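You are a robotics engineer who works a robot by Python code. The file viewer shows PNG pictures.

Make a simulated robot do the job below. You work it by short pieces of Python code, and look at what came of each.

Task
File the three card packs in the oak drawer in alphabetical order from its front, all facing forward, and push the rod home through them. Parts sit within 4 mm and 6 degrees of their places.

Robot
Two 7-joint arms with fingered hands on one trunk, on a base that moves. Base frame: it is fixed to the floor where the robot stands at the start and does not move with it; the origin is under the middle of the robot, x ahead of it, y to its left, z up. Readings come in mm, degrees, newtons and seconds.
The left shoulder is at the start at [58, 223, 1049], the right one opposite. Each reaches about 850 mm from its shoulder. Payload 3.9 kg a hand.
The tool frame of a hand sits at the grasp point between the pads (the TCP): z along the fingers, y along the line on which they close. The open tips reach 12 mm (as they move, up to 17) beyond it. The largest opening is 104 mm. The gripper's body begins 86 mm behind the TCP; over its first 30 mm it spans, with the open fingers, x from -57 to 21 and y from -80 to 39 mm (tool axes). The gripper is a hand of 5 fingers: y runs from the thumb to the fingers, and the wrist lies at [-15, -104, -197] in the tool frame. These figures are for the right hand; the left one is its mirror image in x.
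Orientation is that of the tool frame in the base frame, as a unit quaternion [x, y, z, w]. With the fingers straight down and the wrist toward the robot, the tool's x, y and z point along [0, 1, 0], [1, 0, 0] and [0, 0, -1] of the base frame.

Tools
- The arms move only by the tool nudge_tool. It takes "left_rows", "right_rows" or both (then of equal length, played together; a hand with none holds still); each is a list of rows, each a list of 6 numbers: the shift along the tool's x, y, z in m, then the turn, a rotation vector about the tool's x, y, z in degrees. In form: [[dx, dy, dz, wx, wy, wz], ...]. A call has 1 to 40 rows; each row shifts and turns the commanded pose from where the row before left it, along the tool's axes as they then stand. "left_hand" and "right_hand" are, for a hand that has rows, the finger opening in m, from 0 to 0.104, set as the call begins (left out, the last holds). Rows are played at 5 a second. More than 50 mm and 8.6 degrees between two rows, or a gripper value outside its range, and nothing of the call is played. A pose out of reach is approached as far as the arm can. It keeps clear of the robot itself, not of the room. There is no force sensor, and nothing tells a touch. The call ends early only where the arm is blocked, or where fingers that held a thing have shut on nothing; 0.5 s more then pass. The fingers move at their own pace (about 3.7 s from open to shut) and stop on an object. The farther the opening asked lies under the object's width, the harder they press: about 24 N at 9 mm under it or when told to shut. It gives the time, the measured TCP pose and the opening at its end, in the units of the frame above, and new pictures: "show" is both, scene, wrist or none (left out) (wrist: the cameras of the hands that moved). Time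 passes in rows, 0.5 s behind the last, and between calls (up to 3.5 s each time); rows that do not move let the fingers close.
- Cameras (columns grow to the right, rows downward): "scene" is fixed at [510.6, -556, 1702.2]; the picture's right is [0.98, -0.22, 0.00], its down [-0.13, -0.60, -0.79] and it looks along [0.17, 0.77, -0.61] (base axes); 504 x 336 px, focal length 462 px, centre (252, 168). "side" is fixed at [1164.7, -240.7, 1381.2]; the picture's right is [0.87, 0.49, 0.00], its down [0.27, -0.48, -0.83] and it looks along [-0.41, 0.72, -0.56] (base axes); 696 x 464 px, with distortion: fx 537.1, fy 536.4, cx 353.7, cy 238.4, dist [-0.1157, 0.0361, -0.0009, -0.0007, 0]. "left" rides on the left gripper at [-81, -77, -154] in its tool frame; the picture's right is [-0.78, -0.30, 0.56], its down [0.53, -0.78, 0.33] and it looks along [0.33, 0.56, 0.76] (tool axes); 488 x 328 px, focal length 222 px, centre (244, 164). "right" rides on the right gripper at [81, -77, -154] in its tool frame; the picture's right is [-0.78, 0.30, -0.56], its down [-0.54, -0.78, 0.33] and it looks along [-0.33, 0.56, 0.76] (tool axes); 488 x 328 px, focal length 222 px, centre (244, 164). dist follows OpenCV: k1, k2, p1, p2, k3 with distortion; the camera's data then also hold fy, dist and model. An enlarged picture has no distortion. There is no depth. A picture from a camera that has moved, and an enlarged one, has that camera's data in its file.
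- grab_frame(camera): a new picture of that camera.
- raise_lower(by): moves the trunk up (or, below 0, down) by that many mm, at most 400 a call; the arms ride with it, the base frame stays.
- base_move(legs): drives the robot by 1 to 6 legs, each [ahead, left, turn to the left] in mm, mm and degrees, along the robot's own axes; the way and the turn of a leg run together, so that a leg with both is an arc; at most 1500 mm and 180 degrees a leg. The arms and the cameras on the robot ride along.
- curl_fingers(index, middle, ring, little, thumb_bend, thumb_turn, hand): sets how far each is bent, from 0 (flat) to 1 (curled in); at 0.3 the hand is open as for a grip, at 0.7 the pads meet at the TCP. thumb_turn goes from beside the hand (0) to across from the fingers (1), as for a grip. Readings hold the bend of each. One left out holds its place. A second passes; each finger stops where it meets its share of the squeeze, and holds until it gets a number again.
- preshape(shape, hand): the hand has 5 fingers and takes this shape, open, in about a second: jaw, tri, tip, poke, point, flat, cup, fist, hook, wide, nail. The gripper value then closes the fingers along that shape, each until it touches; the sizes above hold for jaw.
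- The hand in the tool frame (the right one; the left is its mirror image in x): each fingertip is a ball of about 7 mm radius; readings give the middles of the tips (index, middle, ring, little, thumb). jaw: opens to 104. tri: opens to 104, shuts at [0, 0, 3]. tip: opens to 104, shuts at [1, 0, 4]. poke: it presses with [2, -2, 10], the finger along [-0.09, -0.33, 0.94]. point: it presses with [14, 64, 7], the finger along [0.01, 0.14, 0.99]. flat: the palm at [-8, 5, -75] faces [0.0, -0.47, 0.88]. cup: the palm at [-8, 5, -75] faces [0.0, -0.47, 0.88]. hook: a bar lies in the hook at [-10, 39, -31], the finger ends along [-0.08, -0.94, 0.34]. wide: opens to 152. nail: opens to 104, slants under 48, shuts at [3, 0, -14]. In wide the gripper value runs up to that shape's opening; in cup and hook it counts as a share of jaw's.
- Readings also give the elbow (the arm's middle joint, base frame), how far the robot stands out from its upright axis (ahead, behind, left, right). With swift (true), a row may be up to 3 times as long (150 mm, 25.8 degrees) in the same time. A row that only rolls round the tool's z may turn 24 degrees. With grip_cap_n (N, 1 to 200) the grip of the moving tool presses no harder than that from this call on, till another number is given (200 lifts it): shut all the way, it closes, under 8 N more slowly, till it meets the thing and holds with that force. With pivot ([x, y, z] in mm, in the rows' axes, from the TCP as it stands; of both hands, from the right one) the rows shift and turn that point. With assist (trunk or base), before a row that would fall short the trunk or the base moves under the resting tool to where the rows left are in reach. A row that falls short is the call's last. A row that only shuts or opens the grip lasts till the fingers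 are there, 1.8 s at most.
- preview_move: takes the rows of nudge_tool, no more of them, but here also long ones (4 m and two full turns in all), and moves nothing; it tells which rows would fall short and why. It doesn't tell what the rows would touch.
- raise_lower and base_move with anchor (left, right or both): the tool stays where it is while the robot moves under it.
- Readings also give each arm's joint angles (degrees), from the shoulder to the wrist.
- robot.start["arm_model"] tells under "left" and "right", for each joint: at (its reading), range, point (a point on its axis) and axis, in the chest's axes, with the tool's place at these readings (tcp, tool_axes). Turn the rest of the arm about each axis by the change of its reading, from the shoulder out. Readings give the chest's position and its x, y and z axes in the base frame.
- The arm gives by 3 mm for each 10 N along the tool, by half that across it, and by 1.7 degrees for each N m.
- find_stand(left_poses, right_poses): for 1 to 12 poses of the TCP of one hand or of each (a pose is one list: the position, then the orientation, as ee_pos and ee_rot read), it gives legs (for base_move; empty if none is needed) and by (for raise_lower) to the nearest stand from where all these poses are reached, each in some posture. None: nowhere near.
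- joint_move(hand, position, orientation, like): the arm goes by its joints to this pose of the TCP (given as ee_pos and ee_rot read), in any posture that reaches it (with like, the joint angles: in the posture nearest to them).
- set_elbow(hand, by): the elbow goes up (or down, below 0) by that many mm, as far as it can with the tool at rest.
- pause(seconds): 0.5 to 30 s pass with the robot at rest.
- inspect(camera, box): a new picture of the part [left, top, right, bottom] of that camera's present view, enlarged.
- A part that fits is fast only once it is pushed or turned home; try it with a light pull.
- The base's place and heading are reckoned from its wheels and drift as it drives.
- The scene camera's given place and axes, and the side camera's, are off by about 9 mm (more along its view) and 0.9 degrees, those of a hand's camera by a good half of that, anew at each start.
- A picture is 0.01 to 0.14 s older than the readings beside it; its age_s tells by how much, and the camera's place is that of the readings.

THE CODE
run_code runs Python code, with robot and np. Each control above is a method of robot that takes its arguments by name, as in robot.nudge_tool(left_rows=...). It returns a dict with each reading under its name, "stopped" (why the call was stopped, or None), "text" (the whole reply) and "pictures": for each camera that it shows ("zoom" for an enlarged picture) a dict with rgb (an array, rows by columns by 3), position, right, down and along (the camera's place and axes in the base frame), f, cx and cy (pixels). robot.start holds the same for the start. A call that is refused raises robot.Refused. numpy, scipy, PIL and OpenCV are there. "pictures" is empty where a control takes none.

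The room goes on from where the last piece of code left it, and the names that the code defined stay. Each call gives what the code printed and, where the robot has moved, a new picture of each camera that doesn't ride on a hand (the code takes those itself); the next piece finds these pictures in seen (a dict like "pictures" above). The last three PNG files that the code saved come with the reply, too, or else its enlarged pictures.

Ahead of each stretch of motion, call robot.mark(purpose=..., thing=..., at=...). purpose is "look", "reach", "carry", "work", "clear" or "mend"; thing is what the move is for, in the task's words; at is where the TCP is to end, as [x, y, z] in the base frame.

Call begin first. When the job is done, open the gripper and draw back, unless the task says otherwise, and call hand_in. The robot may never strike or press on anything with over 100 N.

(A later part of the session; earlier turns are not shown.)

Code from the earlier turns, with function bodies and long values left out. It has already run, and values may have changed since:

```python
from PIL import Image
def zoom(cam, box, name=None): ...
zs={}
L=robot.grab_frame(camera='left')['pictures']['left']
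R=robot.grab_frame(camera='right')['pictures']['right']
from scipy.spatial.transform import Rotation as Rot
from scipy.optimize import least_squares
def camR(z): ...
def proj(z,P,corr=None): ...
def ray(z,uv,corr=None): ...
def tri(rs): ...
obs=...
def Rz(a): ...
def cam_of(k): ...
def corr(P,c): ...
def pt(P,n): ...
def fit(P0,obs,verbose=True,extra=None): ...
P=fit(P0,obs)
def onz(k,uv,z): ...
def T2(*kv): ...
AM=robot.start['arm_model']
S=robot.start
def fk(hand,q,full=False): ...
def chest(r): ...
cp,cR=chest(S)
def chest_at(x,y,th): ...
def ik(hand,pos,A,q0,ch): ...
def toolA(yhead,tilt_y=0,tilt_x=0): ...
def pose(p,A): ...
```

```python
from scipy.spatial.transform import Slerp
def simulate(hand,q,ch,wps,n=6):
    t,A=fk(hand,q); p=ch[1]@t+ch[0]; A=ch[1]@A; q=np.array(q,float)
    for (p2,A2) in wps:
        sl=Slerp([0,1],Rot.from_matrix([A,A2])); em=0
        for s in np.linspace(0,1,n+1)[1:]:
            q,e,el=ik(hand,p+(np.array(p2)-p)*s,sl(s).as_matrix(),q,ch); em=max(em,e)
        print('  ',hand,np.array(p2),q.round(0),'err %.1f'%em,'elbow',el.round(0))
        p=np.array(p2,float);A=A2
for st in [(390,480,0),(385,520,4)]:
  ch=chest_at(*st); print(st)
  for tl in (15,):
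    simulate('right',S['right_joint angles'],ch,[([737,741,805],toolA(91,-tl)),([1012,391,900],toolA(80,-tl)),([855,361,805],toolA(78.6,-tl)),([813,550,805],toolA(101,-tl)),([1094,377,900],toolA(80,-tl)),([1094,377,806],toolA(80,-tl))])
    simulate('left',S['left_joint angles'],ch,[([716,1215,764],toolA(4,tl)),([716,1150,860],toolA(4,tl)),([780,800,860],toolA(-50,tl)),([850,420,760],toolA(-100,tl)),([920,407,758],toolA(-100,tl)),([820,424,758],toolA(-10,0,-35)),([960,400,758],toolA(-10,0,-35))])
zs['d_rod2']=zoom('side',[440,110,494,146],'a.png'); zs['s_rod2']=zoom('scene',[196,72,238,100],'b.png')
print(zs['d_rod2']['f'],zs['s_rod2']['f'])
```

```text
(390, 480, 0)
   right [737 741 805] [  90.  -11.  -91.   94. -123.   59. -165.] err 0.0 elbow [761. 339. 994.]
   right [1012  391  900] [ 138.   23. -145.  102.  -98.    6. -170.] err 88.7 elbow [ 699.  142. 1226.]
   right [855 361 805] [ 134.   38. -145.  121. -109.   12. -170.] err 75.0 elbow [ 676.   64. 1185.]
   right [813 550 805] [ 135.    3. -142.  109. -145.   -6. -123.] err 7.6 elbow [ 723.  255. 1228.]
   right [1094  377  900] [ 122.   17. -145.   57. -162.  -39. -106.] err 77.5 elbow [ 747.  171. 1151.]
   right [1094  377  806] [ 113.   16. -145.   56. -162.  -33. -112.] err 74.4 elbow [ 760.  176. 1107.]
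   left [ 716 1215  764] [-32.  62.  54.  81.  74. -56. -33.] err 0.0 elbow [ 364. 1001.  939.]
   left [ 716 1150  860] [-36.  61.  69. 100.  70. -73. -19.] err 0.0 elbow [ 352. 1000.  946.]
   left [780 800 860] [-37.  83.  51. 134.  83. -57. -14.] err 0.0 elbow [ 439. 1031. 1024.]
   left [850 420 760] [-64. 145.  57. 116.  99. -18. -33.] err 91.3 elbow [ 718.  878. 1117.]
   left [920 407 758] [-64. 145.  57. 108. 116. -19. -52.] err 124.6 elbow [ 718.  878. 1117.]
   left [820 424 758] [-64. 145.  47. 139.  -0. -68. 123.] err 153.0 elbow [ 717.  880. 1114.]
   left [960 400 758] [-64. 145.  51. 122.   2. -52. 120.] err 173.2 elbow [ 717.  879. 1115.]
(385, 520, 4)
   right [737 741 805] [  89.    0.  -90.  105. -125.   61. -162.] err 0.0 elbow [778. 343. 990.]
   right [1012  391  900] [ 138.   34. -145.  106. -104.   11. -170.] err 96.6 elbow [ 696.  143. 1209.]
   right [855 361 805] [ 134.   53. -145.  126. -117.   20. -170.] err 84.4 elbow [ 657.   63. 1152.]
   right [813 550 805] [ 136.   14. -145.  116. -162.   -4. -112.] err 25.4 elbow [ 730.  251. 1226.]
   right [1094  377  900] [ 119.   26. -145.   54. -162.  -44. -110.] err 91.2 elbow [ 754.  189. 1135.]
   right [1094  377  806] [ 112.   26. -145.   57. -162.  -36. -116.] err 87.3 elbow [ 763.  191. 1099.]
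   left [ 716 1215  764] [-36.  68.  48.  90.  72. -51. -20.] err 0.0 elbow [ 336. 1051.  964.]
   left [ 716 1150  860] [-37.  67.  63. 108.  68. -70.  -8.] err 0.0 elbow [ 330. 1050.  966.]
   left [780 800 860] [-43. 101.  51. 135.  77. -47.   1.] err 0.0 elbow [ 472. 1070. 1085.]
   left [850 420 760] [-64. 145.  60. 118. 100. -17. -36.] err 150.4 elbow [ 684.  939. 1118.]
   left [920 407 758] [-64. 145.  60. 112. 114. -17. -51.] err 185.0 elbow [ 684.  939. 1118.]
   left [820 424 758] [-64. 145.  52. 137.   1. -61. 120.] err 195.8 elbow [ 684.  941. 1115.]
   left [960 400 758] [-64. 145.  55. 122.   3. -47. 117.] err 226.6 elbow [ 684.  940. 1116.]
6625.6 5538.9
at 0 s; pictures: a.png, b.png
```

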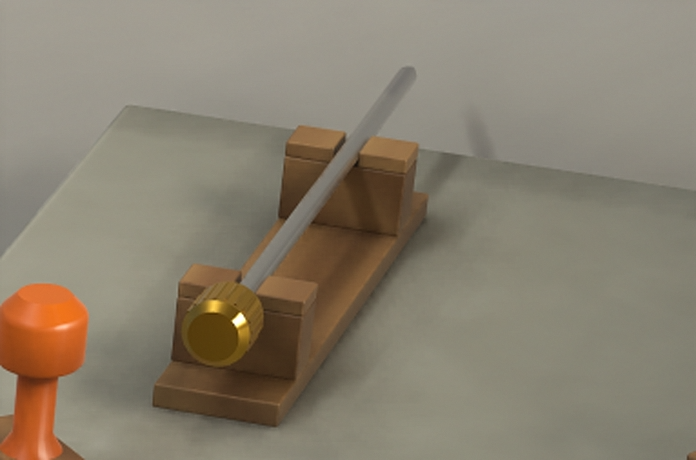

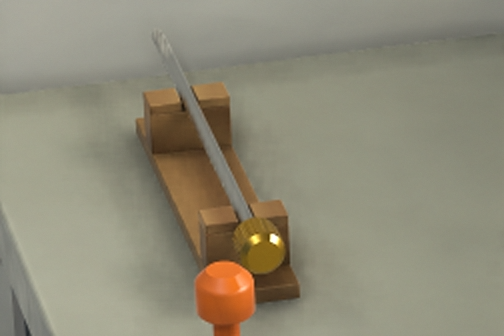

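```python
rng=np.random.default_rng(0)
def sols(hand,p,A,ch,n=25):
    lo,hi=np.array(AM[hand]['range']).T; out=[]
    for i in range(n):
        q,e,el=ik(hand,p,A,rng.uniform(lo,hi),ch)
        if e<0.5: out.append((q,el))
    out.sort(key=lambda s:(s[0][5]>0,s[1][2]))
    return out
ch=chest_at(390,480,0)
for h,p,A in [('right',[737,741,805],toolA(91,-15)),('right',[855,361,805],toolA(78.6,-15)),('right',[1094,377,806],toolA(80,-15)),('left',[716,1215,764],toolA(4,15)),('left',[920,407,758],toolA(-100,15)),('left',[960,400,758],toolA(-10,0,-35)),('right',[960,400,758],toolA(-10,0,-35))]:
    print(h,p)
    for q,el in sols(h,p,A,ch,20): print('   ',q.round(0),el.round(0))
```

```text
right [737, 741, 805]
    [ 50. -21. -60.  94.  27. -88. -17.] [650. 391. 828.]
    [ 50. -21. -60.  94.  27. -88. -17.] [650. 391. 829.]
    [ 81. -11. -84.  94.  52. -67.   9.] [749. 341. 950.]
    [ 102.  -12. -100.   94.   63.  -48.   23.] [ 764.  345. 1056.]
    [ 127.  -21. -120.   94.   72.  -22.   41.] [ 719.  391. 1177.]
    [  50.  -21.  -60.   94. -153.   88.  163.] [650. 391. 828.]
    [  89.  -11.  -90.   94. -124.   60. -165.] [760. 339. 991.]
    [ 100.  -12.  -99.   94. -118.   49. -158.] [ 764.  344. 1050.]
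    [ 121.  -18. -116.   94. -109.   28. -143.] [ 735.  377. 1154.]
right [855, 361, 805]
    [ 42.  28. -23. 119.  59. -93. -36.] [619. 113. 810.]
    [ 73.  52. -67. 119.  74. -59. -21.] [642.   9. 959.]
    [ 83.  54. -80. 119.  77. -52. -19.] [647.   3. 994.]
    [-64. 129.  60. 119.  84. -31. -13.] [ 663.   15. 1102.]
    [  36.    4.   -4.  119. -139.  113.  127.] [609. 237. 765.]
    [  43.   30.  -24.  119. -120.   91.  145.] [620. 104. 816.]
    [  43.   30.  -25.  119. -120.   90.  146.] [620. 101. 818.]
    [  78.   54.  -74.  119. -104.   55.  160.] [645.   5. 978.]
    [-64. 129.  60. 119. -96.  31. 167.] [ 662.   15. 1102.]
    [ 121.   49. -126.  119.  -95.   27.  168.] [ 665.   23. 1122.]
right [1094, 377, 806]
    [ 73.  -5.   6.  47.  26. -88. -81.] [748. 283. 919.]
    [ 73.   2. -10.  47.  42. -85. -75.] [749. 251. 920.]
    [ 95.  20. -90.  46. 114. -55. -68.] [ 761.  164. 1023.]
    [  73.   -8.   14.   47. -162.   90.   96.] [748. 300. 923.]
    [ 82. -20.  53.  47. 162.  90.  80.] [749. 357. 965.]
    [ 82. -20.  53.  47. 162.  90.  80.] [749. 357. 965.]
    [ 82. -20.  53.  47. 162.  90.  80.] [749. 357. 965.]
    [ 83.  16. -56.  47. -97.  68. 114.] [756. 181. 966.]
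    [ 83. -21.  56.  47. 160.  90.  79.] [749. 360. 969.]
    [ 107.   17. -122.   47.  -31.   45.  101.] [ 765.  179. 1077.]
    [107. -21. 124.  47. 104.  71.  62.] [ 758.  360. 1079.]
    [110. -19. 132.  47.  97.  68.  62.] [ 759.  351. 1091.]
left [716, 1215, 764]
    [ 37.  34.  70.  81.  16. -96. -72.] [571. 905. 821.]
    [ 51.  31.  78.  81.  -1. -98. -86.] [631. 889. 850.]
    [ -4.  51.  55.  81.  56. -75. -43.] [413. 968. 858.]
    [-12.  55.  53.  81.  62. -69. -39.] [392. 980. 881.]
    [ 166.  125. -127.   81.   63.  -68.  -38.] [388. 982. 886.]
    [-20.  58.  53.  81.  67. -64. -36.] [379. 989. 903.]
    [-58.  69.  62.  81.  87. -43. -31.] [ 358. 1016. 1002.]
    [  -4.  117.  -54.   81. -131.  -18. -123.] [ 491. 1003. 1178.]
    [ -34.  129.  -54.   81.  -93.  -38. -140.] [ 589.  969. 1182.]
    [ -32.  128.  -54.   81.  -94.  -36. -140.] [ 582.  971. 1184.]
    [ -16.  122.  -53.   81. -112.  -25. -134.] [ 528.  991. 1186.]
    [ 68.  29.  88.  81. 160.  95.  79.] [683. 881. 905.]
    [ -26.   60.   53.   81. -109.   60.  145.] [370. 996. 921.]
    [ 65. 107. -86.  81. -65.  24. 143.] [ 387. 1023. 1093.]
    [ 61. 107. -84.  81. -62.  22. 141.] [ 390. 1023. 1098.]
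    [-64. 142. -65.  81. 114.  65.  46.] [ 687.  919. 1110.]
    [ 26. 110. -65.  81. -20.  14. 111.] [ 429. 1018. 1143.]
    [129.  43. 120.  81. 103.  54.  42.] [ 652.  940. 1150.]
    [ 19. 111. -62.  81.  -5.  13.  99.] [ 441. 1015. 1152.]
left [920, 407, 758]
    [ 53.  -2. -34.  82.  50. -87. -60.] [685. 684. 824.]
    [ 62.   8. -51.  82.  64. -75. -52.] [715. 736. 861.]
    [ 79.  16. -77.  82.  83. -56. -46.] [749. 777. 941.]
    [  94.   17. -100.   82.  101.  -40.  -47.] [ 765.  779. 1017.]
    [  95.   17. -100.   82.  101.  -40.  -47.] [ 765.  779. 1017.]
    [  45.  -21.   -9.   82. -156.  101.  102.] [641. 583. 813.]
    [  61.    8.  -50.   82. -117.   76.  128.] [712. 732. 857.]
    [  65.   10.  -55.   82. -113.   72.  130.] [721. 746. 873.]
    [ 91.  17. -94.  82. -84.  44. 134.] [762. 781. 997.]
    [ 102.   14. -112.   82.  -66.   32.  129.] [ 769.  768. 1057.]
    [ 122.   -1. -145.   82.   15.   19.   72.] [ 757.  687. 1156.]
left [960, 400, 758]
    [ 23. -14. -34.  96. -36. -50.  30.] [537. 611. 747.]
    [ 28.  -9. -41.  96. -34. -54.  38.] [562. 642. 748.]
    [ 19. -21. -28.  96. -37. -45.  21.] [514. 578. 754.]
    [ 19. -21. -28.  96. -37. -45.  21.] [514. 578. 754.]
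    [ 41.   3. -58.  96. -28. -64.  57.] [628. 705. 775.]
    [ 109.   -7. -138.   96.   16.  -74.  137.] [ 769.  650. 1087.]
    [  34.   -2.  -49.   96.  148.   60. -132.] [595. 677. 757.]
    [  40.    3.  -56.   96.  151.   64. -124.] [624. 702. 773.]
    [  57.   10.  -76.   96.  160.   72. -105.] [690. 741. 832.]
    [ 111.  -10. -141.   96. -162.   73.  -39.] [ 765.  636. 1098.]
    [ 114.  -14. -145.   96. -159.   71.  -34.] [ 757.  615. 1113.]
right [960, 400, 758]
    [ 13. -21. -14. 109. -44. -46.  21.] [483. 380. 747.]
    [ 41.  20. -57. 109. -30. -80.  68.] [619. 163. 786.]
    [ 61.  27. -81. 109. -17. -89.  88.] [684. 127. 863.]
    [  88.   24. -112.  109.    0.  -93.  114.] [746. 141. 977.]
    [  88.   24. -113.  109.    1.  -93.  115.] [747. 142. 981.]
    [ 60.  27. -80. 109. 162.  89. -93.] [681. 127. 859.]
    [ 109.   10. -139.  109. -162.   89.  -40.] [ 771.  216. 1084.]
    [ 109.   10. -139.  109. -162.   89.  -40.] [ 771.  216. 1084.]
    [ 112.    6. -143.  109. -159.   87.  -35.] [ 771.  237. 1101.]
at 0 s; pictures: none, as the robot has not moved
```

```python
robot.mark(purpose='reach',thing='card pack A-H',at=[737,741,810])
r=robot.base_move(legs=[[400,505,3]]); print(r['text'])
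r=robot.preshape(shape='wide',hand='right'); print(r['text']); last=r
```

```text
time: 4.0
left_ee_pos: [640.6, 973.3, 974.1]
left_ee_rot: [0.681, 0.733, 0.0, 0.0]
left_width: 103.4
left_shape: jaw
left_bend: [0.3, 0.3, 0.3, 0.3, 0.3, 0.97]
left_fingertips: [[-6.5, 58.0, 3.5], [11.1, 58.2, 4.0], [28.1, 59.8, -0.4], [42.7, 57.6, -18.7], [0.0, -59.2, 2.2]]
left_joint angles: [-33.3, 67.0, 87.4, 133.3, 91.8, -97.5, 20.4]
left_elbow: [327.5, 1050.7, 969.3]
right_ee_pos: [854.8, 609.3, 981.6]
right_ee_rot: [0.68, 0.733, -0.002, -0.001]
right_width: 103.6
right_shape: jaw
right_bend: [0.3, 0.3, 0.3, 0.3, 0.3, 0.97]
right_fingertips: [[6.0, 57.6, 3.1], [-10.4, 58.8, 4.1], [-28.4, 59.4, -0.1], [-42.9, 57.2, -19.1], [0.0, -59.0, 1.8]]
right_joint angles: [102.6, 7.6, -68.8, 101.2, -122.0, 109.6, -98.4]
right_elbow: [779.6, 298.9, 1070.2]
trunk travel left (down, up): [-174.0, 218.0]
robot x, y, heading: [381.4, 521.0, 4.5]
stands out: [558.0, 425.0, 597.0, 308.0]
chest position: [399.5, 524.0, 1055.2]
chest axes: [[0.9826, 0.0755, -0.1697], [-0.0771, 0.997, -0.0025], [0.169, 0.0155, 0.9855]]
time: 4.9
left_ee_pos: [640.4, 972.9, 974.5]
left_ee_rot: [0.681, 0.733, 0.0, 0.0]
left_width: 103.4
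left_shape: jaw
left_bend: [0.3, 0.3, 0.3, 0.3, 0.3, 0.97]
left_fingertips: [[-6.5, 58.0, 3.5], [11.1, 58.2, 4.0], [28.1, 59.8, -0.4], [42.7, 57.6, -18.7], [0.0, -59.2, 2.2]]
left_joint angles: [-33.3, 67.0, 87.4, 133.4, 91.8, -97.5, 20.4]
left_elbow: [327.5, 1050.7, 969.3]
right_ee_pos: [854.5, 608.9, 981.9]
right_ee_rot: [0.68, 0.733, -0.001, 0.0]
right_width: 148.4
right_shape: wide
right_bend: [0.15, 0.18, 0.16, 0.07, 0.0, 1.0]
right_fingertips: [[5.9, 81.2, -12.4], [-11.0, 79.8, -11.5], [-28.2, 79.7, -13.5], [-44.0, 71.9, -32.2], [0.6, -82.9, -13.7]]
right_joint angles: [102.6, 7.6, -68.8, 101.3, -122.0, 109.6, -98.4]
right_elbow: [779.6, 298.9, 1070.2]
trunk travel left (down, up): [-174.0, 218.0]
robot x, y, heading: [381.4, 521.0, 4.5]
stands out: [576.0, 425.0, 597.0, 308.0]
chest position: [399.3, 523.7, 1055.2]
chest axes: [[0.9826, 0.0756, -0.1695], [-0.0771, 0.997, -0.0022], [0.1688, 0.0152, 0.9855]]
at 5 s; pictures: scene, side
```

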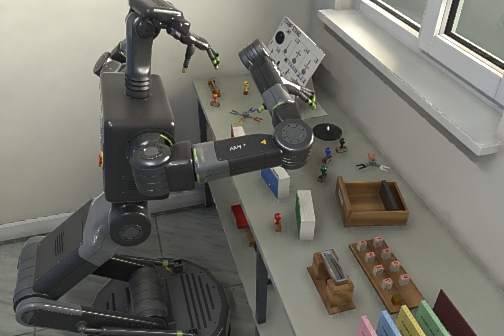

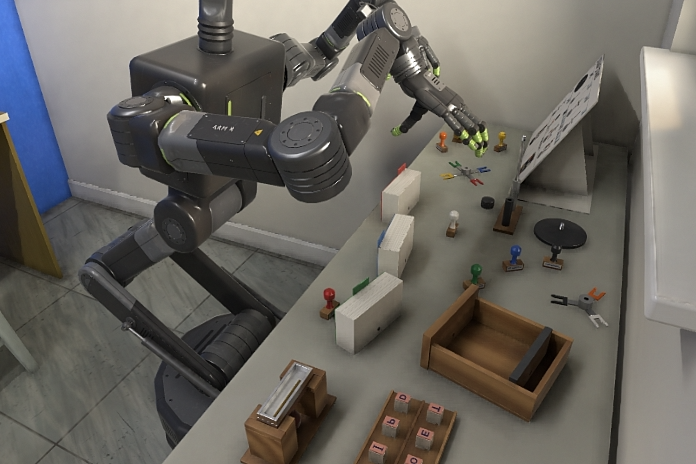

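```python
zs['d_h1']=zoom('side',[375,60,510,165],'a.png'); zs['s_h1']=zoom('scene',[245,65,335,125],'b.png')
L=robot.grab_frame(camera='left')['pictures']['left']; R=robot.grab_frame(camera='right')['pictures']['right']
zs['l_1']=L;zs['r_1']=R
Image.fromarray(np.vstack([L['rgb'],R['rgb']])).resize((976,1312),Image.LANCZOS).save('c.png')
```

```text
at 5 s; pictures: a.png, b.png, c.png
```

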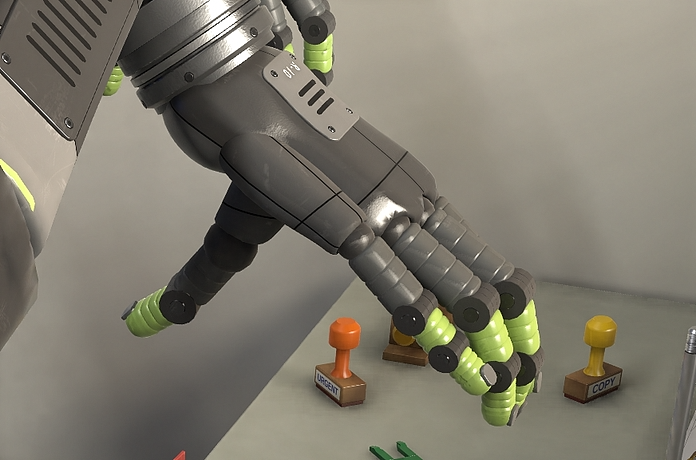

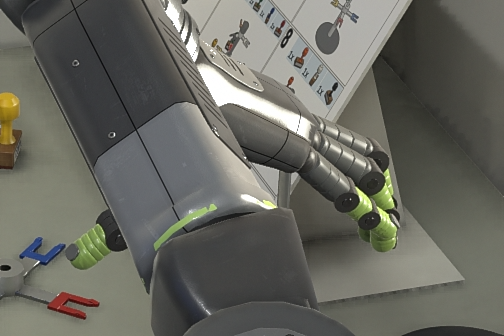

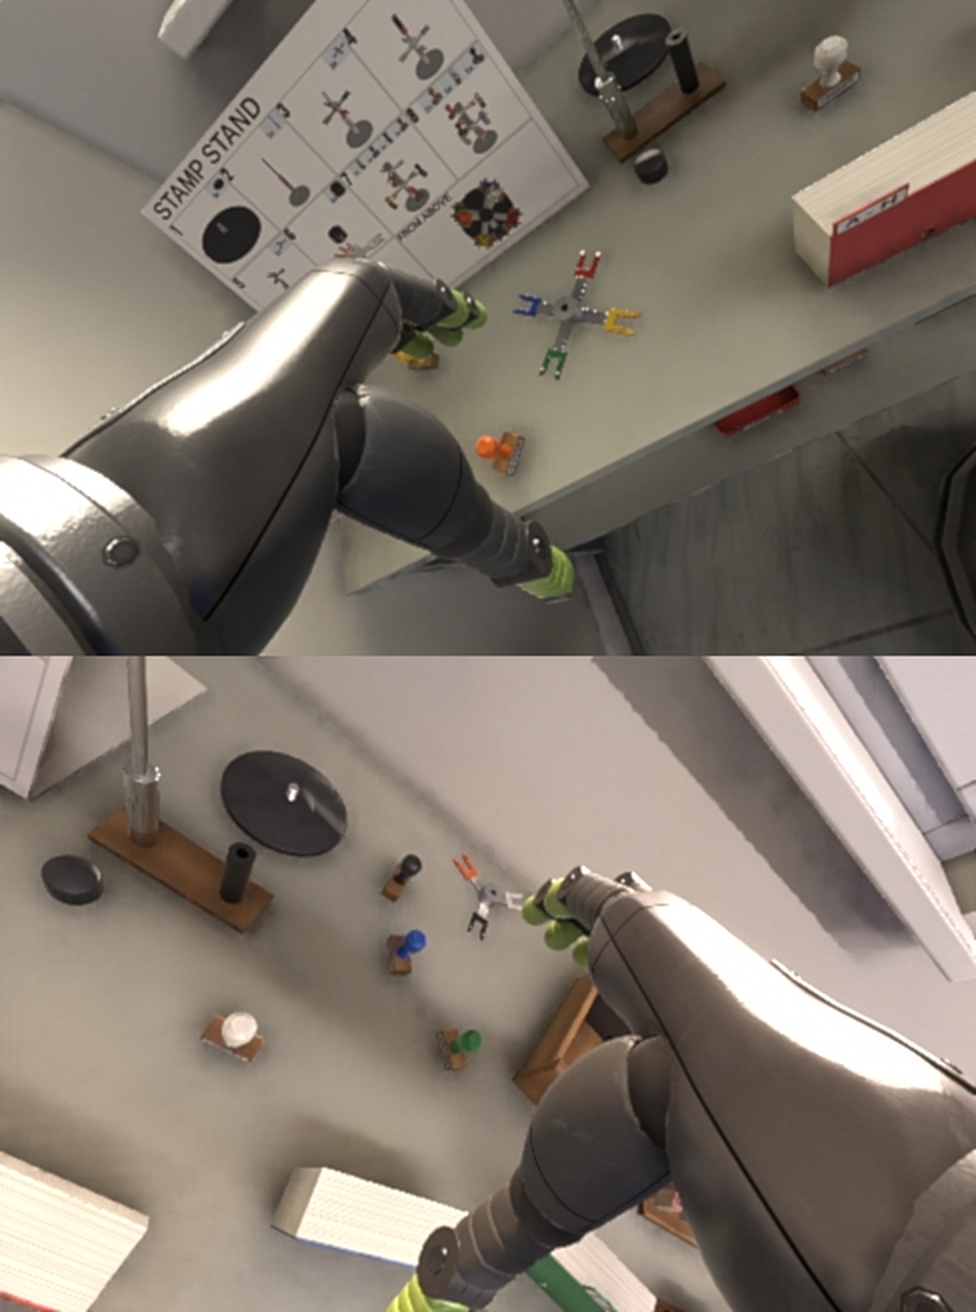

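```python
def TA(r,h): return np.array(r[h+'_ee_pos'],float),Rot.from_quat(r[h+'_ee_rot']).as_matrix()
def intool(k,uv,r,h,x):
    p,d=ray(zs[k],uv,corr(P,cam_of(k))); t,A=TA(r,h); p=A.T@(p-t); d=A.T@d
    return p+d*(x-p[0])/d[0]
r1=last
for n,uv,x in [('thIP',(178,306),-11),('thtip',(143,322),0.6),('thMP',(230,250),0),('ringMCP',(398,232),-24),('ringPIP',(474,313),-36),('ringDIP',(497,376),-36),('ringtip',(498,408),-28),('midPIP',(510,298),-19),('litDIP',(442,358),-52),('littip',(478,378),-44)]:
    print(n,intool('d_h1',uv,r1,'right',x))
print('scene thumb tip',intool('s_h1',(81,257),r1,'right',0.6),intool('s_h1',(112,236),r1,'right',-11),'ring',intool('s_h1',(383,241),r1,'right',-28))
zs['r_f1']=zoom('right',[240,85,345,165],'a.png'); zs['r_t1']=zoom('right',[170,250,285,328],'b.png'); zs['s_lh']=zoom('scene',[165,20,235,80],'c.png')
```

```text
thIP [-11.  -54.5 -23.4]
thtip [  0.6 -74.2  -8.5]
thMP [  0.  -36.6 -46.8]
ringMCP [-24.   39.1 -73.8]
ringPIP [-36.   74.8 -50.8]
ringDIP [-36.   86.7 -26.7]
ringtip [-28.   87.1  -9.8]
midPIP [-19.   84.5 -52.1]
litDIP [-52.   67.9 -37.4]
littip [-44.   81.  -28.1]
scene thumb tip [  0.6 -82.2 -10.7] [-11.  -68.9 -27.8] ring [-28.   79.  -10.6]
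at 5 s; pictures: a.png, b.png, c.png
```

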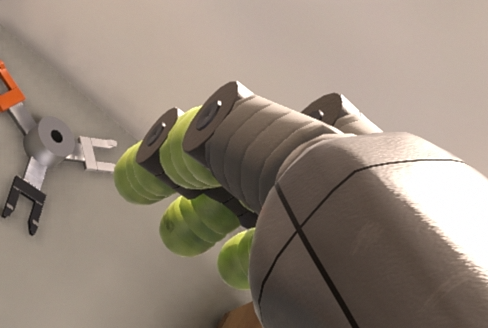

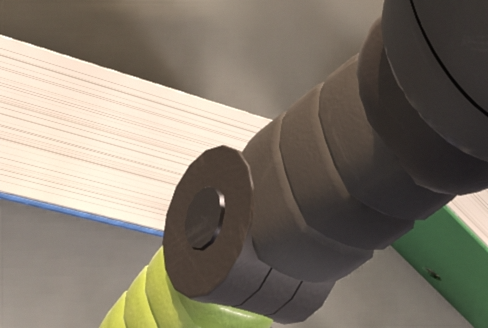

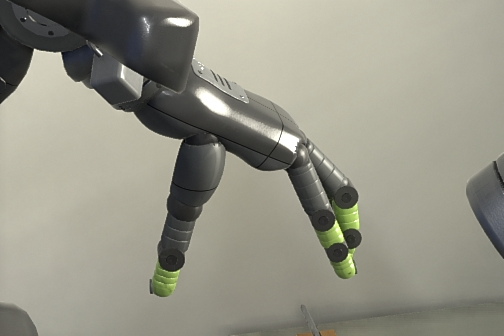

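```python
def zoom2(key,cam,box,name,up=2):
    z=zoom(cam,box); zs[key]=z; im=Image.fromarray(z['rgb']); im.resize((im.width*up,im.height*up),Image.BICUBIC).save(name); return z
def half(d): return {k:((v[0]+.5)/2-.5,(v[1]+.5)/2-.5) for k,v in d.items()}
zoom2('l_1red','left',[380,70,488,150],'a.png')
zoom2('r_1blue','right',[125,240,245,320],'b.png')
zoom2('r_1red','right',[0,170,160,328],'c.png');
```

```text
at 5 s; pictures: a.png, b.png, c.png
```

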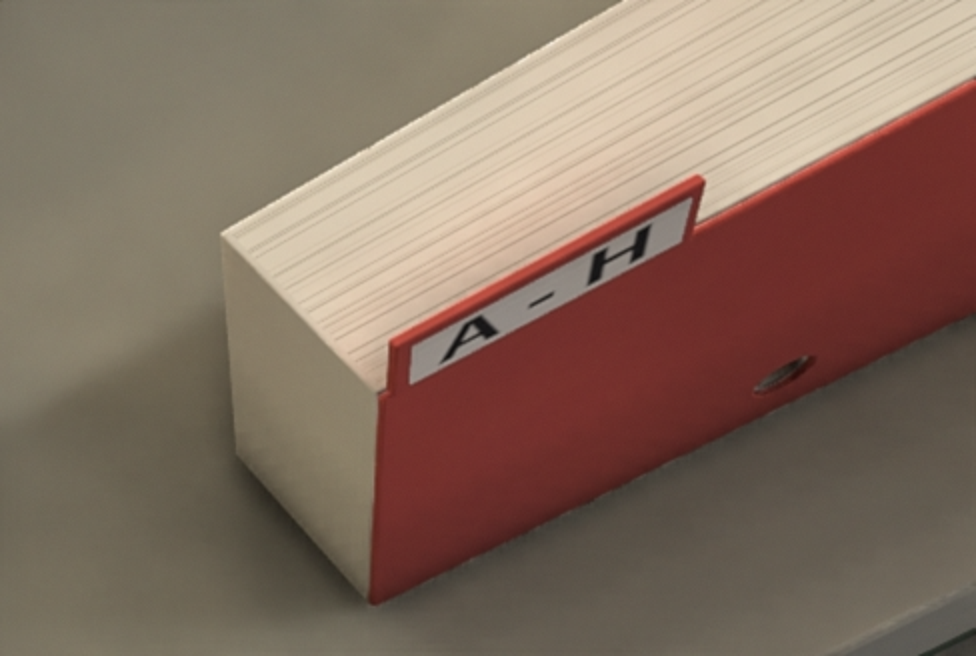

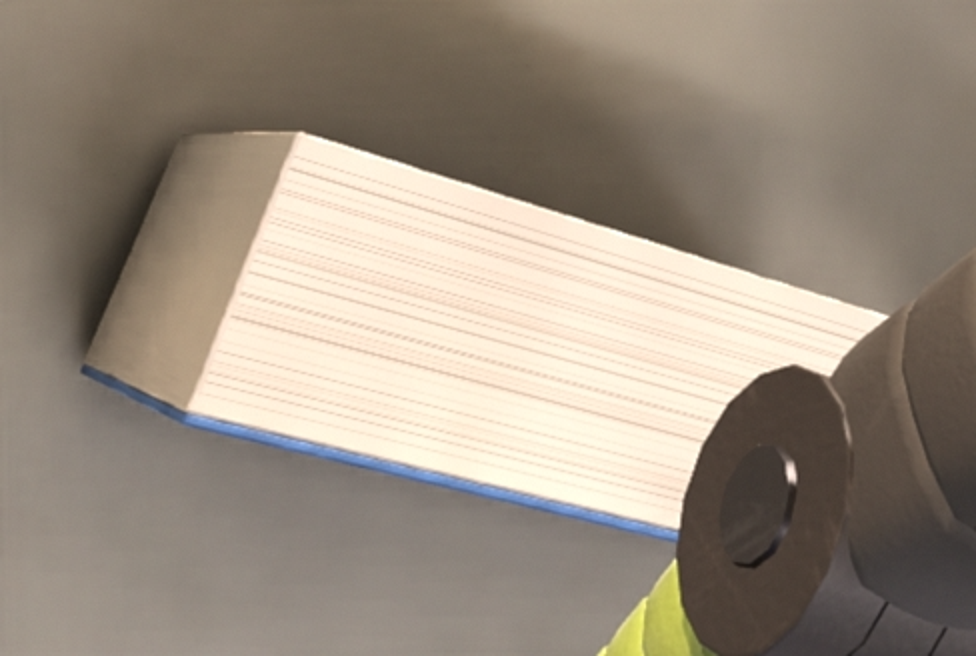

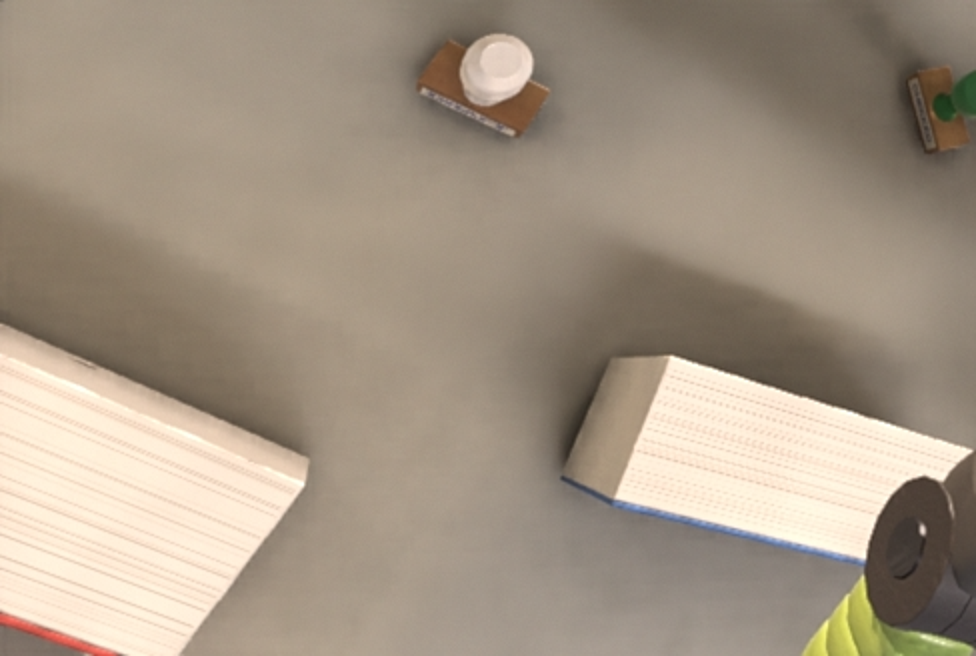

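```python
obs['l_1red']=half({'r_tfr':(221,235),'r_bfr':(237,455),'r_bff':(374,605),'r_tff':(384,402),'r_hole':(784,375)})
obs['r_1blue']=half({'b_tfr':(301,131),'b_bfr':(180,137),'b_bff':(81,373),'b_tff':(184,424)})
obs['r_1red']=half({'r_tnr':(305,484),'r_bnr':(308,458),'wst':(502,58)})
obs['r_1']=half({'p_bfo':(513,1079-656),'gst':(472,1040-656),'bst':(417,940-656),'post':(242,853-656)})
obs['l_1']=half({'wst':(834,46),'post':(677,36),'urg':(484,447)})
obs['d_all']={'wst':(358,143),'gst':(385,207),'bst':(433,185),'post':(426,125)}
obs['s_red']['wst']=(454,168)
for n,v in {'wst':[876,699,794],'gst':[976,547,792],'bst':[1024,638,792],'post':[969,786,810]}.items():
    for i in range(3): P[n+str(i)]=v[i]
P.update(ox=0.,oy=0.,oa=0.)
FIX={}
def tipw(r,h,i):
    t,A=TA(r,h); return t+A@np.array(r[h+'_fingertips'][i])
FIX['F1th']=tipw(r1,'right',4);FIX['F1ring']=tipw(r1,'right',2);FIX['F1lit']=tipw(r1,'right',3);FIX['F1ind']=tipw(r1,'right',0);FIX['F1mid']=tipw(r1,'right',1)
FIX['F1Lth']=tipw(r1,'left',4);FIX['F1Lind']=tipw(r1,'left',0)
obs['d_h1']={'F1th':(143,322),'F1ring':(498,410),'F1lit':(478,378)}
obs['s_h1']={'F1th':(81,257),'F1ring':(383,241)}
obs['s_lh']={'F1Lth':(163,286),'F1Lind':(344,268)}
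obs['r_f1']={'F1ind':(143,175),'F1mid':(187,229)}
OLD={'l_green','l_blue','l_red'}
def getpt(P,n): return FIX[n] if n in FIX else pt(P,n)
def fit(P0,obs,verbose=True,extra=None,show=None):
    keys=list(P0)
    def res(v,show=False):
        P=dict(zip(keys,v)); r=[]
        for k,o in obs.items():
            X=np.array([getpt(P,n) for n in o]); uv=np.array(list(o.values()),float)
            if k in OLD: X=(X-[381,521,0])@Rz(P['oa']).T+[381+P['ox'],521+P['oy'],0]
            e=(proj(zs[k],X,corr(P,cam_of(k)))-uv)
            ppm=zs[k]['f']/((X-zs[k]['position'])@zs[k]['along'])
            sg=np.hypot(1.0,ppm*np.array([0.8 if n in FIX else (0.6 if n+'0' in P else (0.35 if k[0] in 'lr' else 0.15)) for n in o]))
            if show:
                d={n:tuple(np.round(x/m,1).tolist()) for n,x,m,s_ in zip(o,e,ppm,sg) if np.abs(x).max()>1.8*s_ or n in FIX}
                if d: print(k,d)
            r+=list((e/sg[:,None]).ravel())
        for c,s in [('scene',1.3),('side',1.3),('left',.55),('right',.55)]:
            r+=list(corr(P,c)/(np.array([5,5,8,.52,.52,.52])*s))
        r+=[P['ox']/8,P['oy']/8,P['oa']/0.6]
        if extra: r+=list(extra(P))
        return np.array(r)
    s=least_squares(res,np.array([P0[k] for k in keys],float),loss='soft_l1',f_scale=2)
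    C=np.linalg.pinv(s.jac.T@s.jac)
    if verbose:
        res(s.x,True)
        print(', '.join(f'{k}={v:.1f}±{np.sqrt(C[i,i]):.1f}' for i,(k,v) in enumerate(zip(keys,s.x))))
    return dict(zip(keys,s.x))
P=fit(P,obs)
```

```text
s_blue {'b_bff': (0.5, -1.6)}
d_green {'g_bfr': (0.3, -1.1)}
l_green {'g_tfr': (0.1, -1.5), 'p_bfo': (1.5, 1.0)}
d_dr {'p_bni': (-0.4, 1.0)}
s_dr {'p_bno': (-1.3, -0.1), 'k_tf': (1.7, -0.3), 'k_bn': (-1.3, -2.8), 'p_bfo': (0.1, 1.1)}
d_h1 {'F1th': (-1.0, -0.3), 'F1ring': (0.2, 0.2), 'F1lit': (-1.3, 0.3)}
s_h1 {'F1th': (-0.8, 0.2), 'F1ring': (0.7, -0.2)}
s_lh {'F1Lth': (0.2, -0.4), 'F1Lind': (1.2, 0.6)}
r_f1 {'F1ind': (-0.3, 0.0), 'F1mid': (0.7, -1.4)}
z0=752.6±1.0, W=125.2±0.4, H=74.9±0.3, T=39.2±0.2, hh=11.9±0.3, rx=735.3±0.5, ry=728.3±1.1, ra=0.9±0.2, bx=810.2±0.6, by=539.2±0.9, ba=10.7±0.2, gx=850.5±0.8, gy=351.9±1.2, ga=-11.7±0.2, dx=972.5±0.8, dy=387.2±1.2, da=-10.1±0.2, pw=150.3±0.7, ph=69.8±0.5, pt=13.2±0.3, dl=180.6±0.7, dw=136.5±0.9, dh=54.0±0.7, fx=136.0±0.5, ft=11.4±0.3, fw=127.8±0.7, fh=59.3±0.6, scene0=-8.7±3.8, scene1=4.6±2.3, scene2=-3.0±4.0, scene3=-0.3±0.1, scene4=0.3±0.1, scene5=0.2±0.1, side0=-9.2±2.5, side1=-3.2±1.2, side2=6.7±3.0, side3=0.0±0.1, side4=-0.1±0.1, side5=-0.9±0.1, left0=-3.1±1.6, left1=-6.2±1.3, left2=-6.4±1.2, left3=-0.5±0.2, left4=0.1±0.1, left5=0.1±0.2, right0=2.7±1.0, right1=1.4±1.0, right2=9.8±1.1, right3=0.1±0.2, right4=-0.4±0.2, right5=0.8±0.2, rod_tip0=708.0±1.6, rod_tip1=1315.6±4.3, rod_tip2=778.5±1.9, knob0=720.5±1.3, knob1=1141.1±3.5, knob2=777.1±1.8, urg0=698.8±1.1, urg1=1082.1±2.7, urg2=804.1±1.5, copy0=844.2±1.4, copy1=1160.9±3.6, copy2=803.4±1.8, dhh=18.2±0.6, wst0=870.7±0.8, wst1=696.8±1.2, wst2=802.7±1.3, gst0=969.7±1.5, gst1=540.2±1.9, gst2=799.7±2.0, bst0=1018.3±1.6, bst1=631.9±1.9, bst2=799.5±2.1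, post0=965.1±1.5, post1=771.5±1.5, post2=823.9±1.8, ox=1.2±2.1, oy=3.2±2.3, oa=0.2±0.3
at 5 s; pictures: none, as the robot has not moved
```

```python
IND=np.array([5.9,81.0,-12.3]); MID=np.array([-11,80.2,-11.6]); THU=np.array([0.3,-59,2.0])
def grip_pose(c,a,ty=10,tx=7,gap=0.5,depth=12,uoff=4.5):
    # c: top centre of pack, a: heading of its rear direction
    A=toolA(a+90,-ty,tx); R=Rz(a)
    f=np.array(c)+R@np.array([uoff,62.5+7+gap,-depth])
    return f-A@((IND+MID)/2),A
def topc(o): return np.array([P[o+'x'],P[o+'y'],P['z0']+P['H']])
g,A=grip_pose(topc('r'),P['ra']); print(g)
for n,v in [('ind',IND),('mid',MID),('thu',THU),('thu open',[0.6,-83,-13.7]),('ring',[-28.2,79.7,-13.5])]: print(n,Rz(P['ra']).T@(g+A@np.array(v)-topc('r')))
ch=chest(last); q0=np.array(last['right_joint angles'])
tgt=g+Rz(P['ra'])@[0,10,110]
for like in ([95,-5,-90,100,55,-70,15],[105,-5,-100,100,60,-60,25]):
    q,e,el=ik('right',tgt,A,np.array(like,float),ch); print(q,e,el)
    for s in np.linspace(0,1,9):
        t,B,pts=fk('right',q0+(q-q0)*s,True); t=ch[1]@t+ch[0]; B=ch[1]@B
        print('  ',t,'z',B[:,2].round(2).tolist(),'thumb',t+B@[0,-92,-13],'fing',t+B@[-20,94,-12],'cam',t+B@[81,-77,-154])
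def slot(i):
    u=P['pt']+(P['fx']-P['pt'])*(i+.5)/3
    return np.array([P['dx'],P['dy'],P['z0']+6.2+P['H']])+Rz(P['da'])@[u,0,0]
wp=[(g,A)]
for i,o in enumerate('rgb'):
    if i: wp.append(grip_pose(topc(o),P[o+'a']))
    p,B=grip_pose(slot(i),P['da']); wp+=[(p+[0,0,80],B),(p,B)]
simulate('right',q,ch,wp)
```

```text
[737.8 716.9 813.1]
ind [ -3.9  70.4 -13.2]
mid [ 12.9  69.6 -10.8]
thu [  1.1 -70.3  -9.4]
thu open [ -2.4 -92.2   8.8]
ring [29.5 69.3 -5.9]
[ 99.8  -2.4 -75.3  98.7  76.  -77.5  11.9] 0.000777102129387714 [ 778.2  360.1 1054.4]
   [855.9 606.7 983.8] z [-0.0, -0.0, -1.0] thumb [764.2 599.7 996.9] fing [951.2 594.  995.7] cam [ 773.1  681.7 1137.8]
   [749.8 699.5 978.5] z [-0.46, 0.33, -0.82] thumb [ 674.5  670.5 1024.6] fing [840.2 702.7 944. ] cam [ 744.9  700.8 1168.7]
   [ 648.4  758.3 1043.4] z [-0.8, 0.53, -0.29] thumb [ 609.2  713.6 1114.9] fing [703.3 775.7 965.5] cam [ 751.5  706.1 1194.5]
   [ 614.3  791.8 1146.5] z [-0.7, 0.62, 0.35] thumb [ 623.2  738.1 1221.8] fing [ 608.6  818.8 1053.7] cam [ 779.9  707.5 1187.3]
   [ 661.9  816.6 1222.2] z [-0.17, 0.69, 0.7] thumb [ 712.1  757.6 1273.6] fing [ 598.3  849.8 1157.2] cam [ 796.1  707.4 1143. ]
   [ 749.5  836.9 1218. ] z [0.45, 0.73, 0.52] thumb [ 813.7  770.8 1229.9] fing [ 663.2  880.  1209.5] cam [ 776.3  701.9 1086.7]
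   [ 811.4  839.4 1131.3] z [0.76, 0.64, -0.09] thumb [ 858.2  760.9 1114.7] fing [ 748.1  901.6 1170.1] cam [ 725.8  689.6 1051.1]
   [ 805.1  804.9 1010.8] z [0.61, 0.34, -0.71] thumb [820.9 714.2 998.7] fing [ 788.4  889.8 1054.4] cam [ 670.4  676.2 1049.2]
   [737.7 726.9 923.1] z [0.17, -0.12, -0.98] thumb [734.9 637.1 946.8] fing [755.8 821.9 927. ] cam [ 630.7  667.5 1068.8]
[109.4  -0.7 -84.2  98.7  83.7 -67.2  13.9] 0.0011411813533997758 [ 774.8  350.4 1106. ]
   [855.9 606.7 983.8] z [-0.0, -0.0, -1.0] thumb [764.2 599.7 996.9] fing [951.2 594.  995.7] cam [ 773.1  681.7 1137.8]
   [750.5 692.  975.1] z [-0.45, 0.3, -0.84] thumb [ 674.8  665.5 1021.9] fing [841.1 693.  940.9] cam [ 744.7  701.3 1165. ]
   [ 648.   747.8 1030.1] z [-0.8, 0.49, -0.35] thumb [ 607.8  709.4 1104.5] fing [704.1 758.6 951.8] cam [ 748.9  709.4 1186.7]
   [ 606.4  785.6 1122.9] z [-0.73, 0.63, 0.26] thumb [ 614.8  741.7 1204.3] fing [ 602.6  801.1 1027.3] cam [ 773.3  712.8 1177.9]
   [ 642.   818.7 1195. ] z [-0.25, 0.76, 0.6] thumb [ 694.2  770.9 1255.3] fing [ 578.9  838.3 1124.3] cam [ 787.   711.2 1134.9]
   [ 721.4  845.2 1196.4] z [0.35, 0.82, 0.45] thumb [ 791.7  788.2 1217.4] fing [ 631.4  877.4 1180.7] cam [ 767.7  700.8 1081.6]
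   [ 786.   847.6 1120.4] z [0.69, 0.71, -0.12] thumb [ 841.7  774.  1110.1] fing [ 715.1  904.7 1153.5] cam [ 719.9  684.3 1048.7]
   [ 792.5  808.5 1008.4] z [0.59, 0.37, -0.72] thumb [815.2 718.9 998.6] fing [ 769.1  892.8 1049.9] cam [ 667.4  670.9 1048.7]
   [737.7 726.9 923.1] z [0.17, -0.12, -0.98] thumb [734.9 637.1 946.8] fing [755.8 821.9 927. ] cam [ 630.7  667.5 1068.8]
   right [737.8 716.9 813.1] [ 99.   1. -95. 102.  70. -59.  18.] err 0.0 elbow [ 781.  342. 1046.]
   right [1006.   369.6  899.3] [102.  42. -83.  77. 103. -70. -44.] err 0.0 elbow [ 728.  120. 1062.]
   right [1006.   369.6  819.3] [ 94.  42. -85.  78. 100. -62. -46.] err 0.0 elbow [ 726.  117. 1027.]
   right [850.5 340.2 813.1] [ 93.  65. -88. 118.  89. -57. -25.] err 0.0 elbow [ 631.   25. 1033.]
   right [1046.3  362.4  899.3] [102.  36. -82.  63. 104. -72. -53.] err 0.0 elbow [ 746.  150. 1061.]
   right [1046.3  362.4  819.3] [ 94.  36. -83.  64. 102. -65. -55.] err 0.0 elbow [ 743.  147. 1024.]
   right [814.6 528.4 813.1] [ 94.  35. -89. 113.  86. -59. -22.] err 0.0 elbow [ 745.  150. 1022.]
   right [1086.6  355.2  899.3] [102.  27. -80.  44. 104. -76. -63.] err 0.0 elbow [ 765.  194. 1063.]
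   right [1086.6  355.2  819.3] [ 94.  28. -80.  45. 104. -68. -65.] err 0.0 elbow [ 762.  190. 1023.]
at 5 s; pictures: none, as the robot has not moved
```

```python
tgt=g+np.array([10,-55,115.])
q,e,el=ik('right',tgt,A,np.array([100,8,-85,105,70,-70,5.]),ch); print(q,e,el)
robot.mark(purpose='reach',thing='card pack A-H',at=g.round().tolist())
pp=pose(tgt,A)
last=robot.joint_move(hand='right',position=pp[:3],orientation=pp[3:],like=q.tolist())
def brief(r,h):
    print('stopped:',r['stopped'],'t',r['time']); 
    for k in ['ee_pos','ee_rot','width','shape','bend','fingertips','joint angles','elbow']: print(' ',k,np.array(r[h+'_'+k]).tolist())
    print('  chest',r['chest position'],'base',r['robot x, y, heading'])
brief(last,'right'); r2=last
def frame(key,cam,name):
    z=robot.grab_frame(camera=cam)['pictures'][cam]; zs[key]=z; im=Image.fromarray(z['rgb']); im.resize((im.width*2,im.height*2),Image.BICUBIC).save(name)
frame('r_2','right','a.png')
```

```text
[103.1   9.8 -77.2 108.7  81.7 -74.3  11.4] 0.00035871661935805386 [ 782.3  290.7 1072.9]
stopped: None t 10.3
  ee_pos [749.0, 662.6, 928.1]
  ee_rot [-0.003, 0.994, -0.062, 0.087]
  width 151.8
  shape wide
  bend [0.14, 0.16, 0.13, 0.0, 0.0, 1.0]
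  fingertips [[5.9, 82.8, -13.8], [-10.5, 82.8, -13.5], [-27.6, 82.7, -17.2], [-46.5, 77.8, -37.9], [0.5, -83.7, -15.5]]
  joint angles [102.2, 9.7, -76.1, 108.8, 81.2, -75.5, 11.3]
  elbow [784.6, 291.8, 1066.9]
  chest [399.3, 523.8, 1054.8] base [381.4, 521.0, 4.5]
at 10 s; pictures: scene, side, a.png
```

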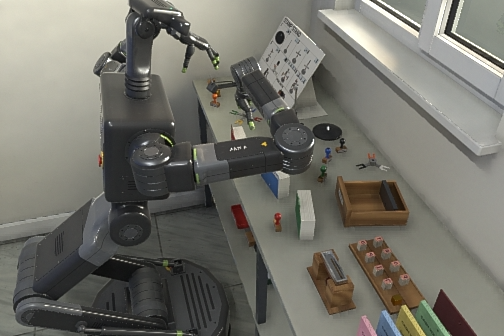

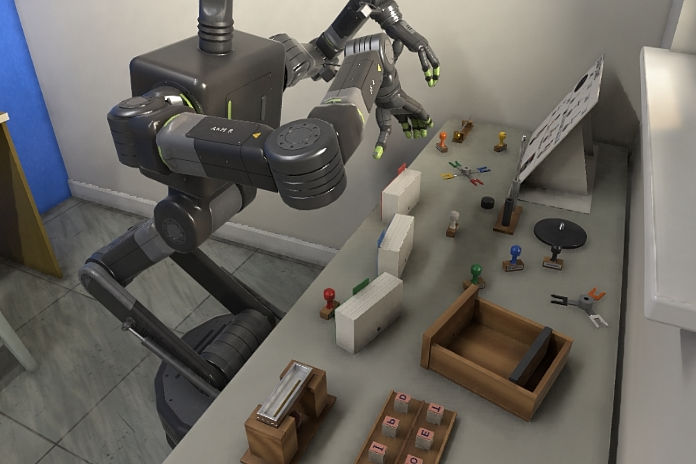

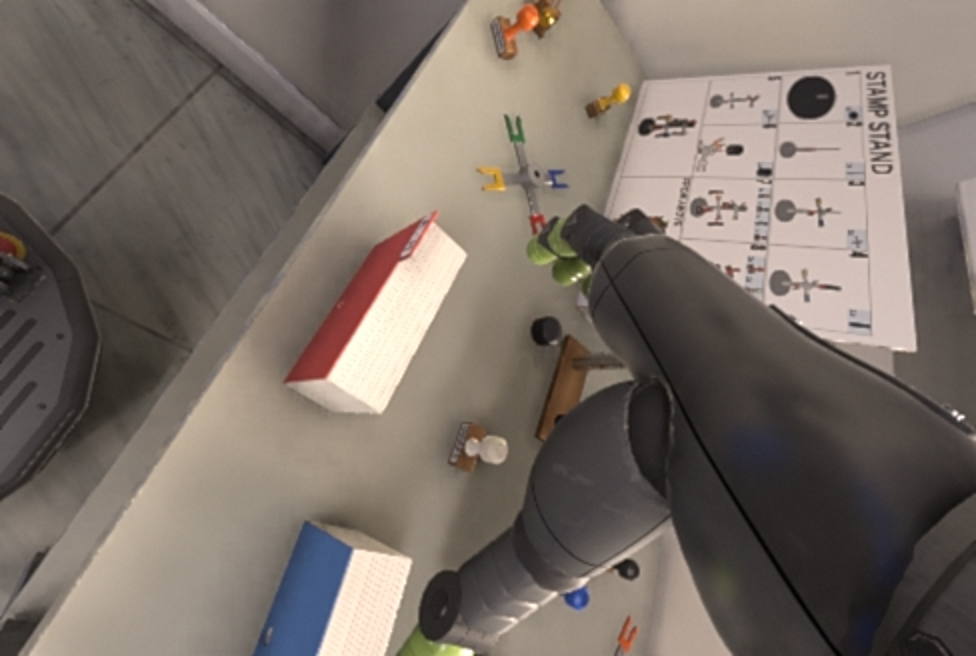

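```python
zoom2('r_2red','right',[110,98,280,212],'a.png')
zoom2('r_2blue','right',[115,252,228,328],'b.png')
zs['d_h2']=zoom('side',[345,100,461,177],'c.png')
```

```text
at 10 s; pictures: a.png, b.png, c.png
```

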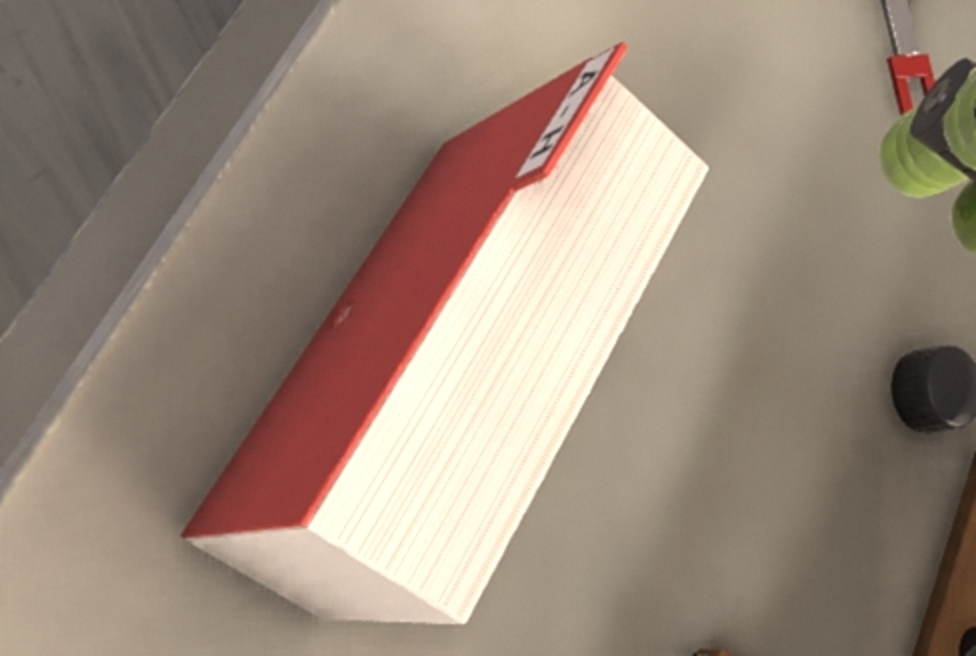

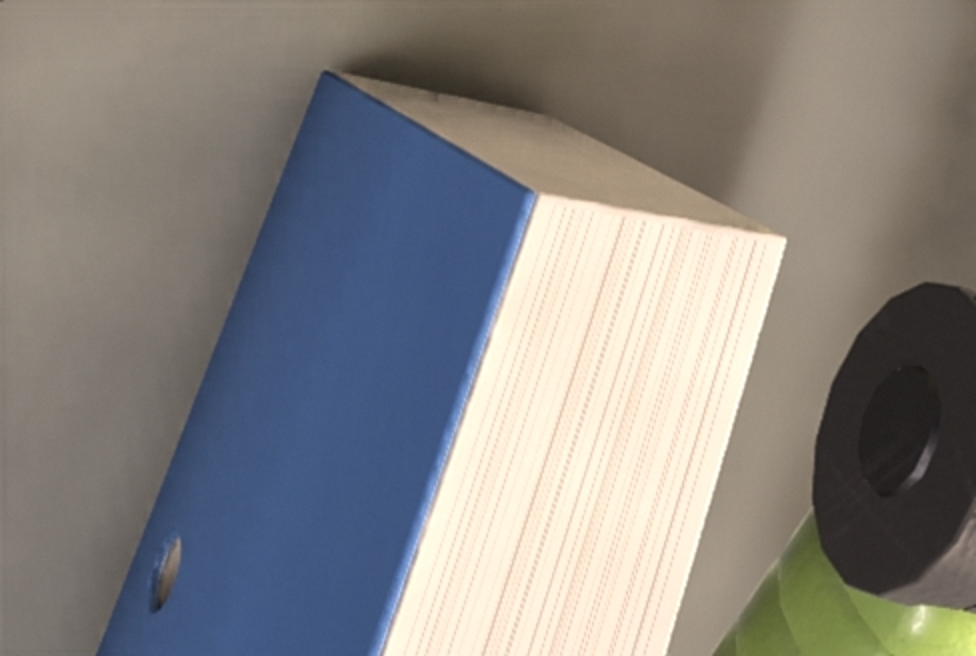

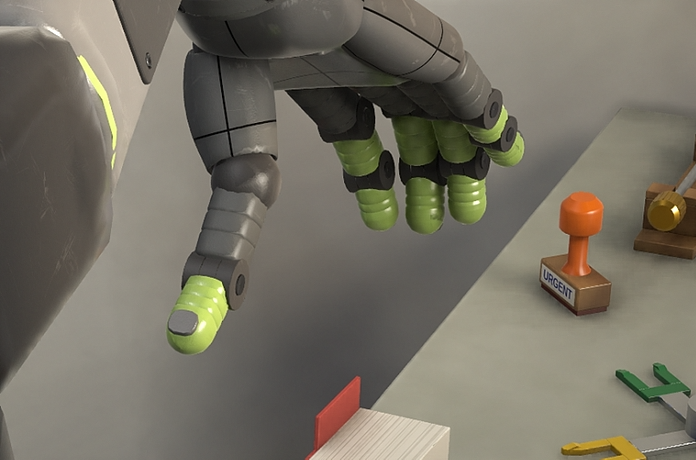

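```python
zoom2('r_2rod','right',[230,0,330,67],'a.png')
zoom2('s_dr2','scene',[331,172,415,228],'b.png')
zoom2('d_dr2','side',[412,282,520,378],'c.png');
```

```text
at 10 s; pictures: a.png, b.png, c.png
```

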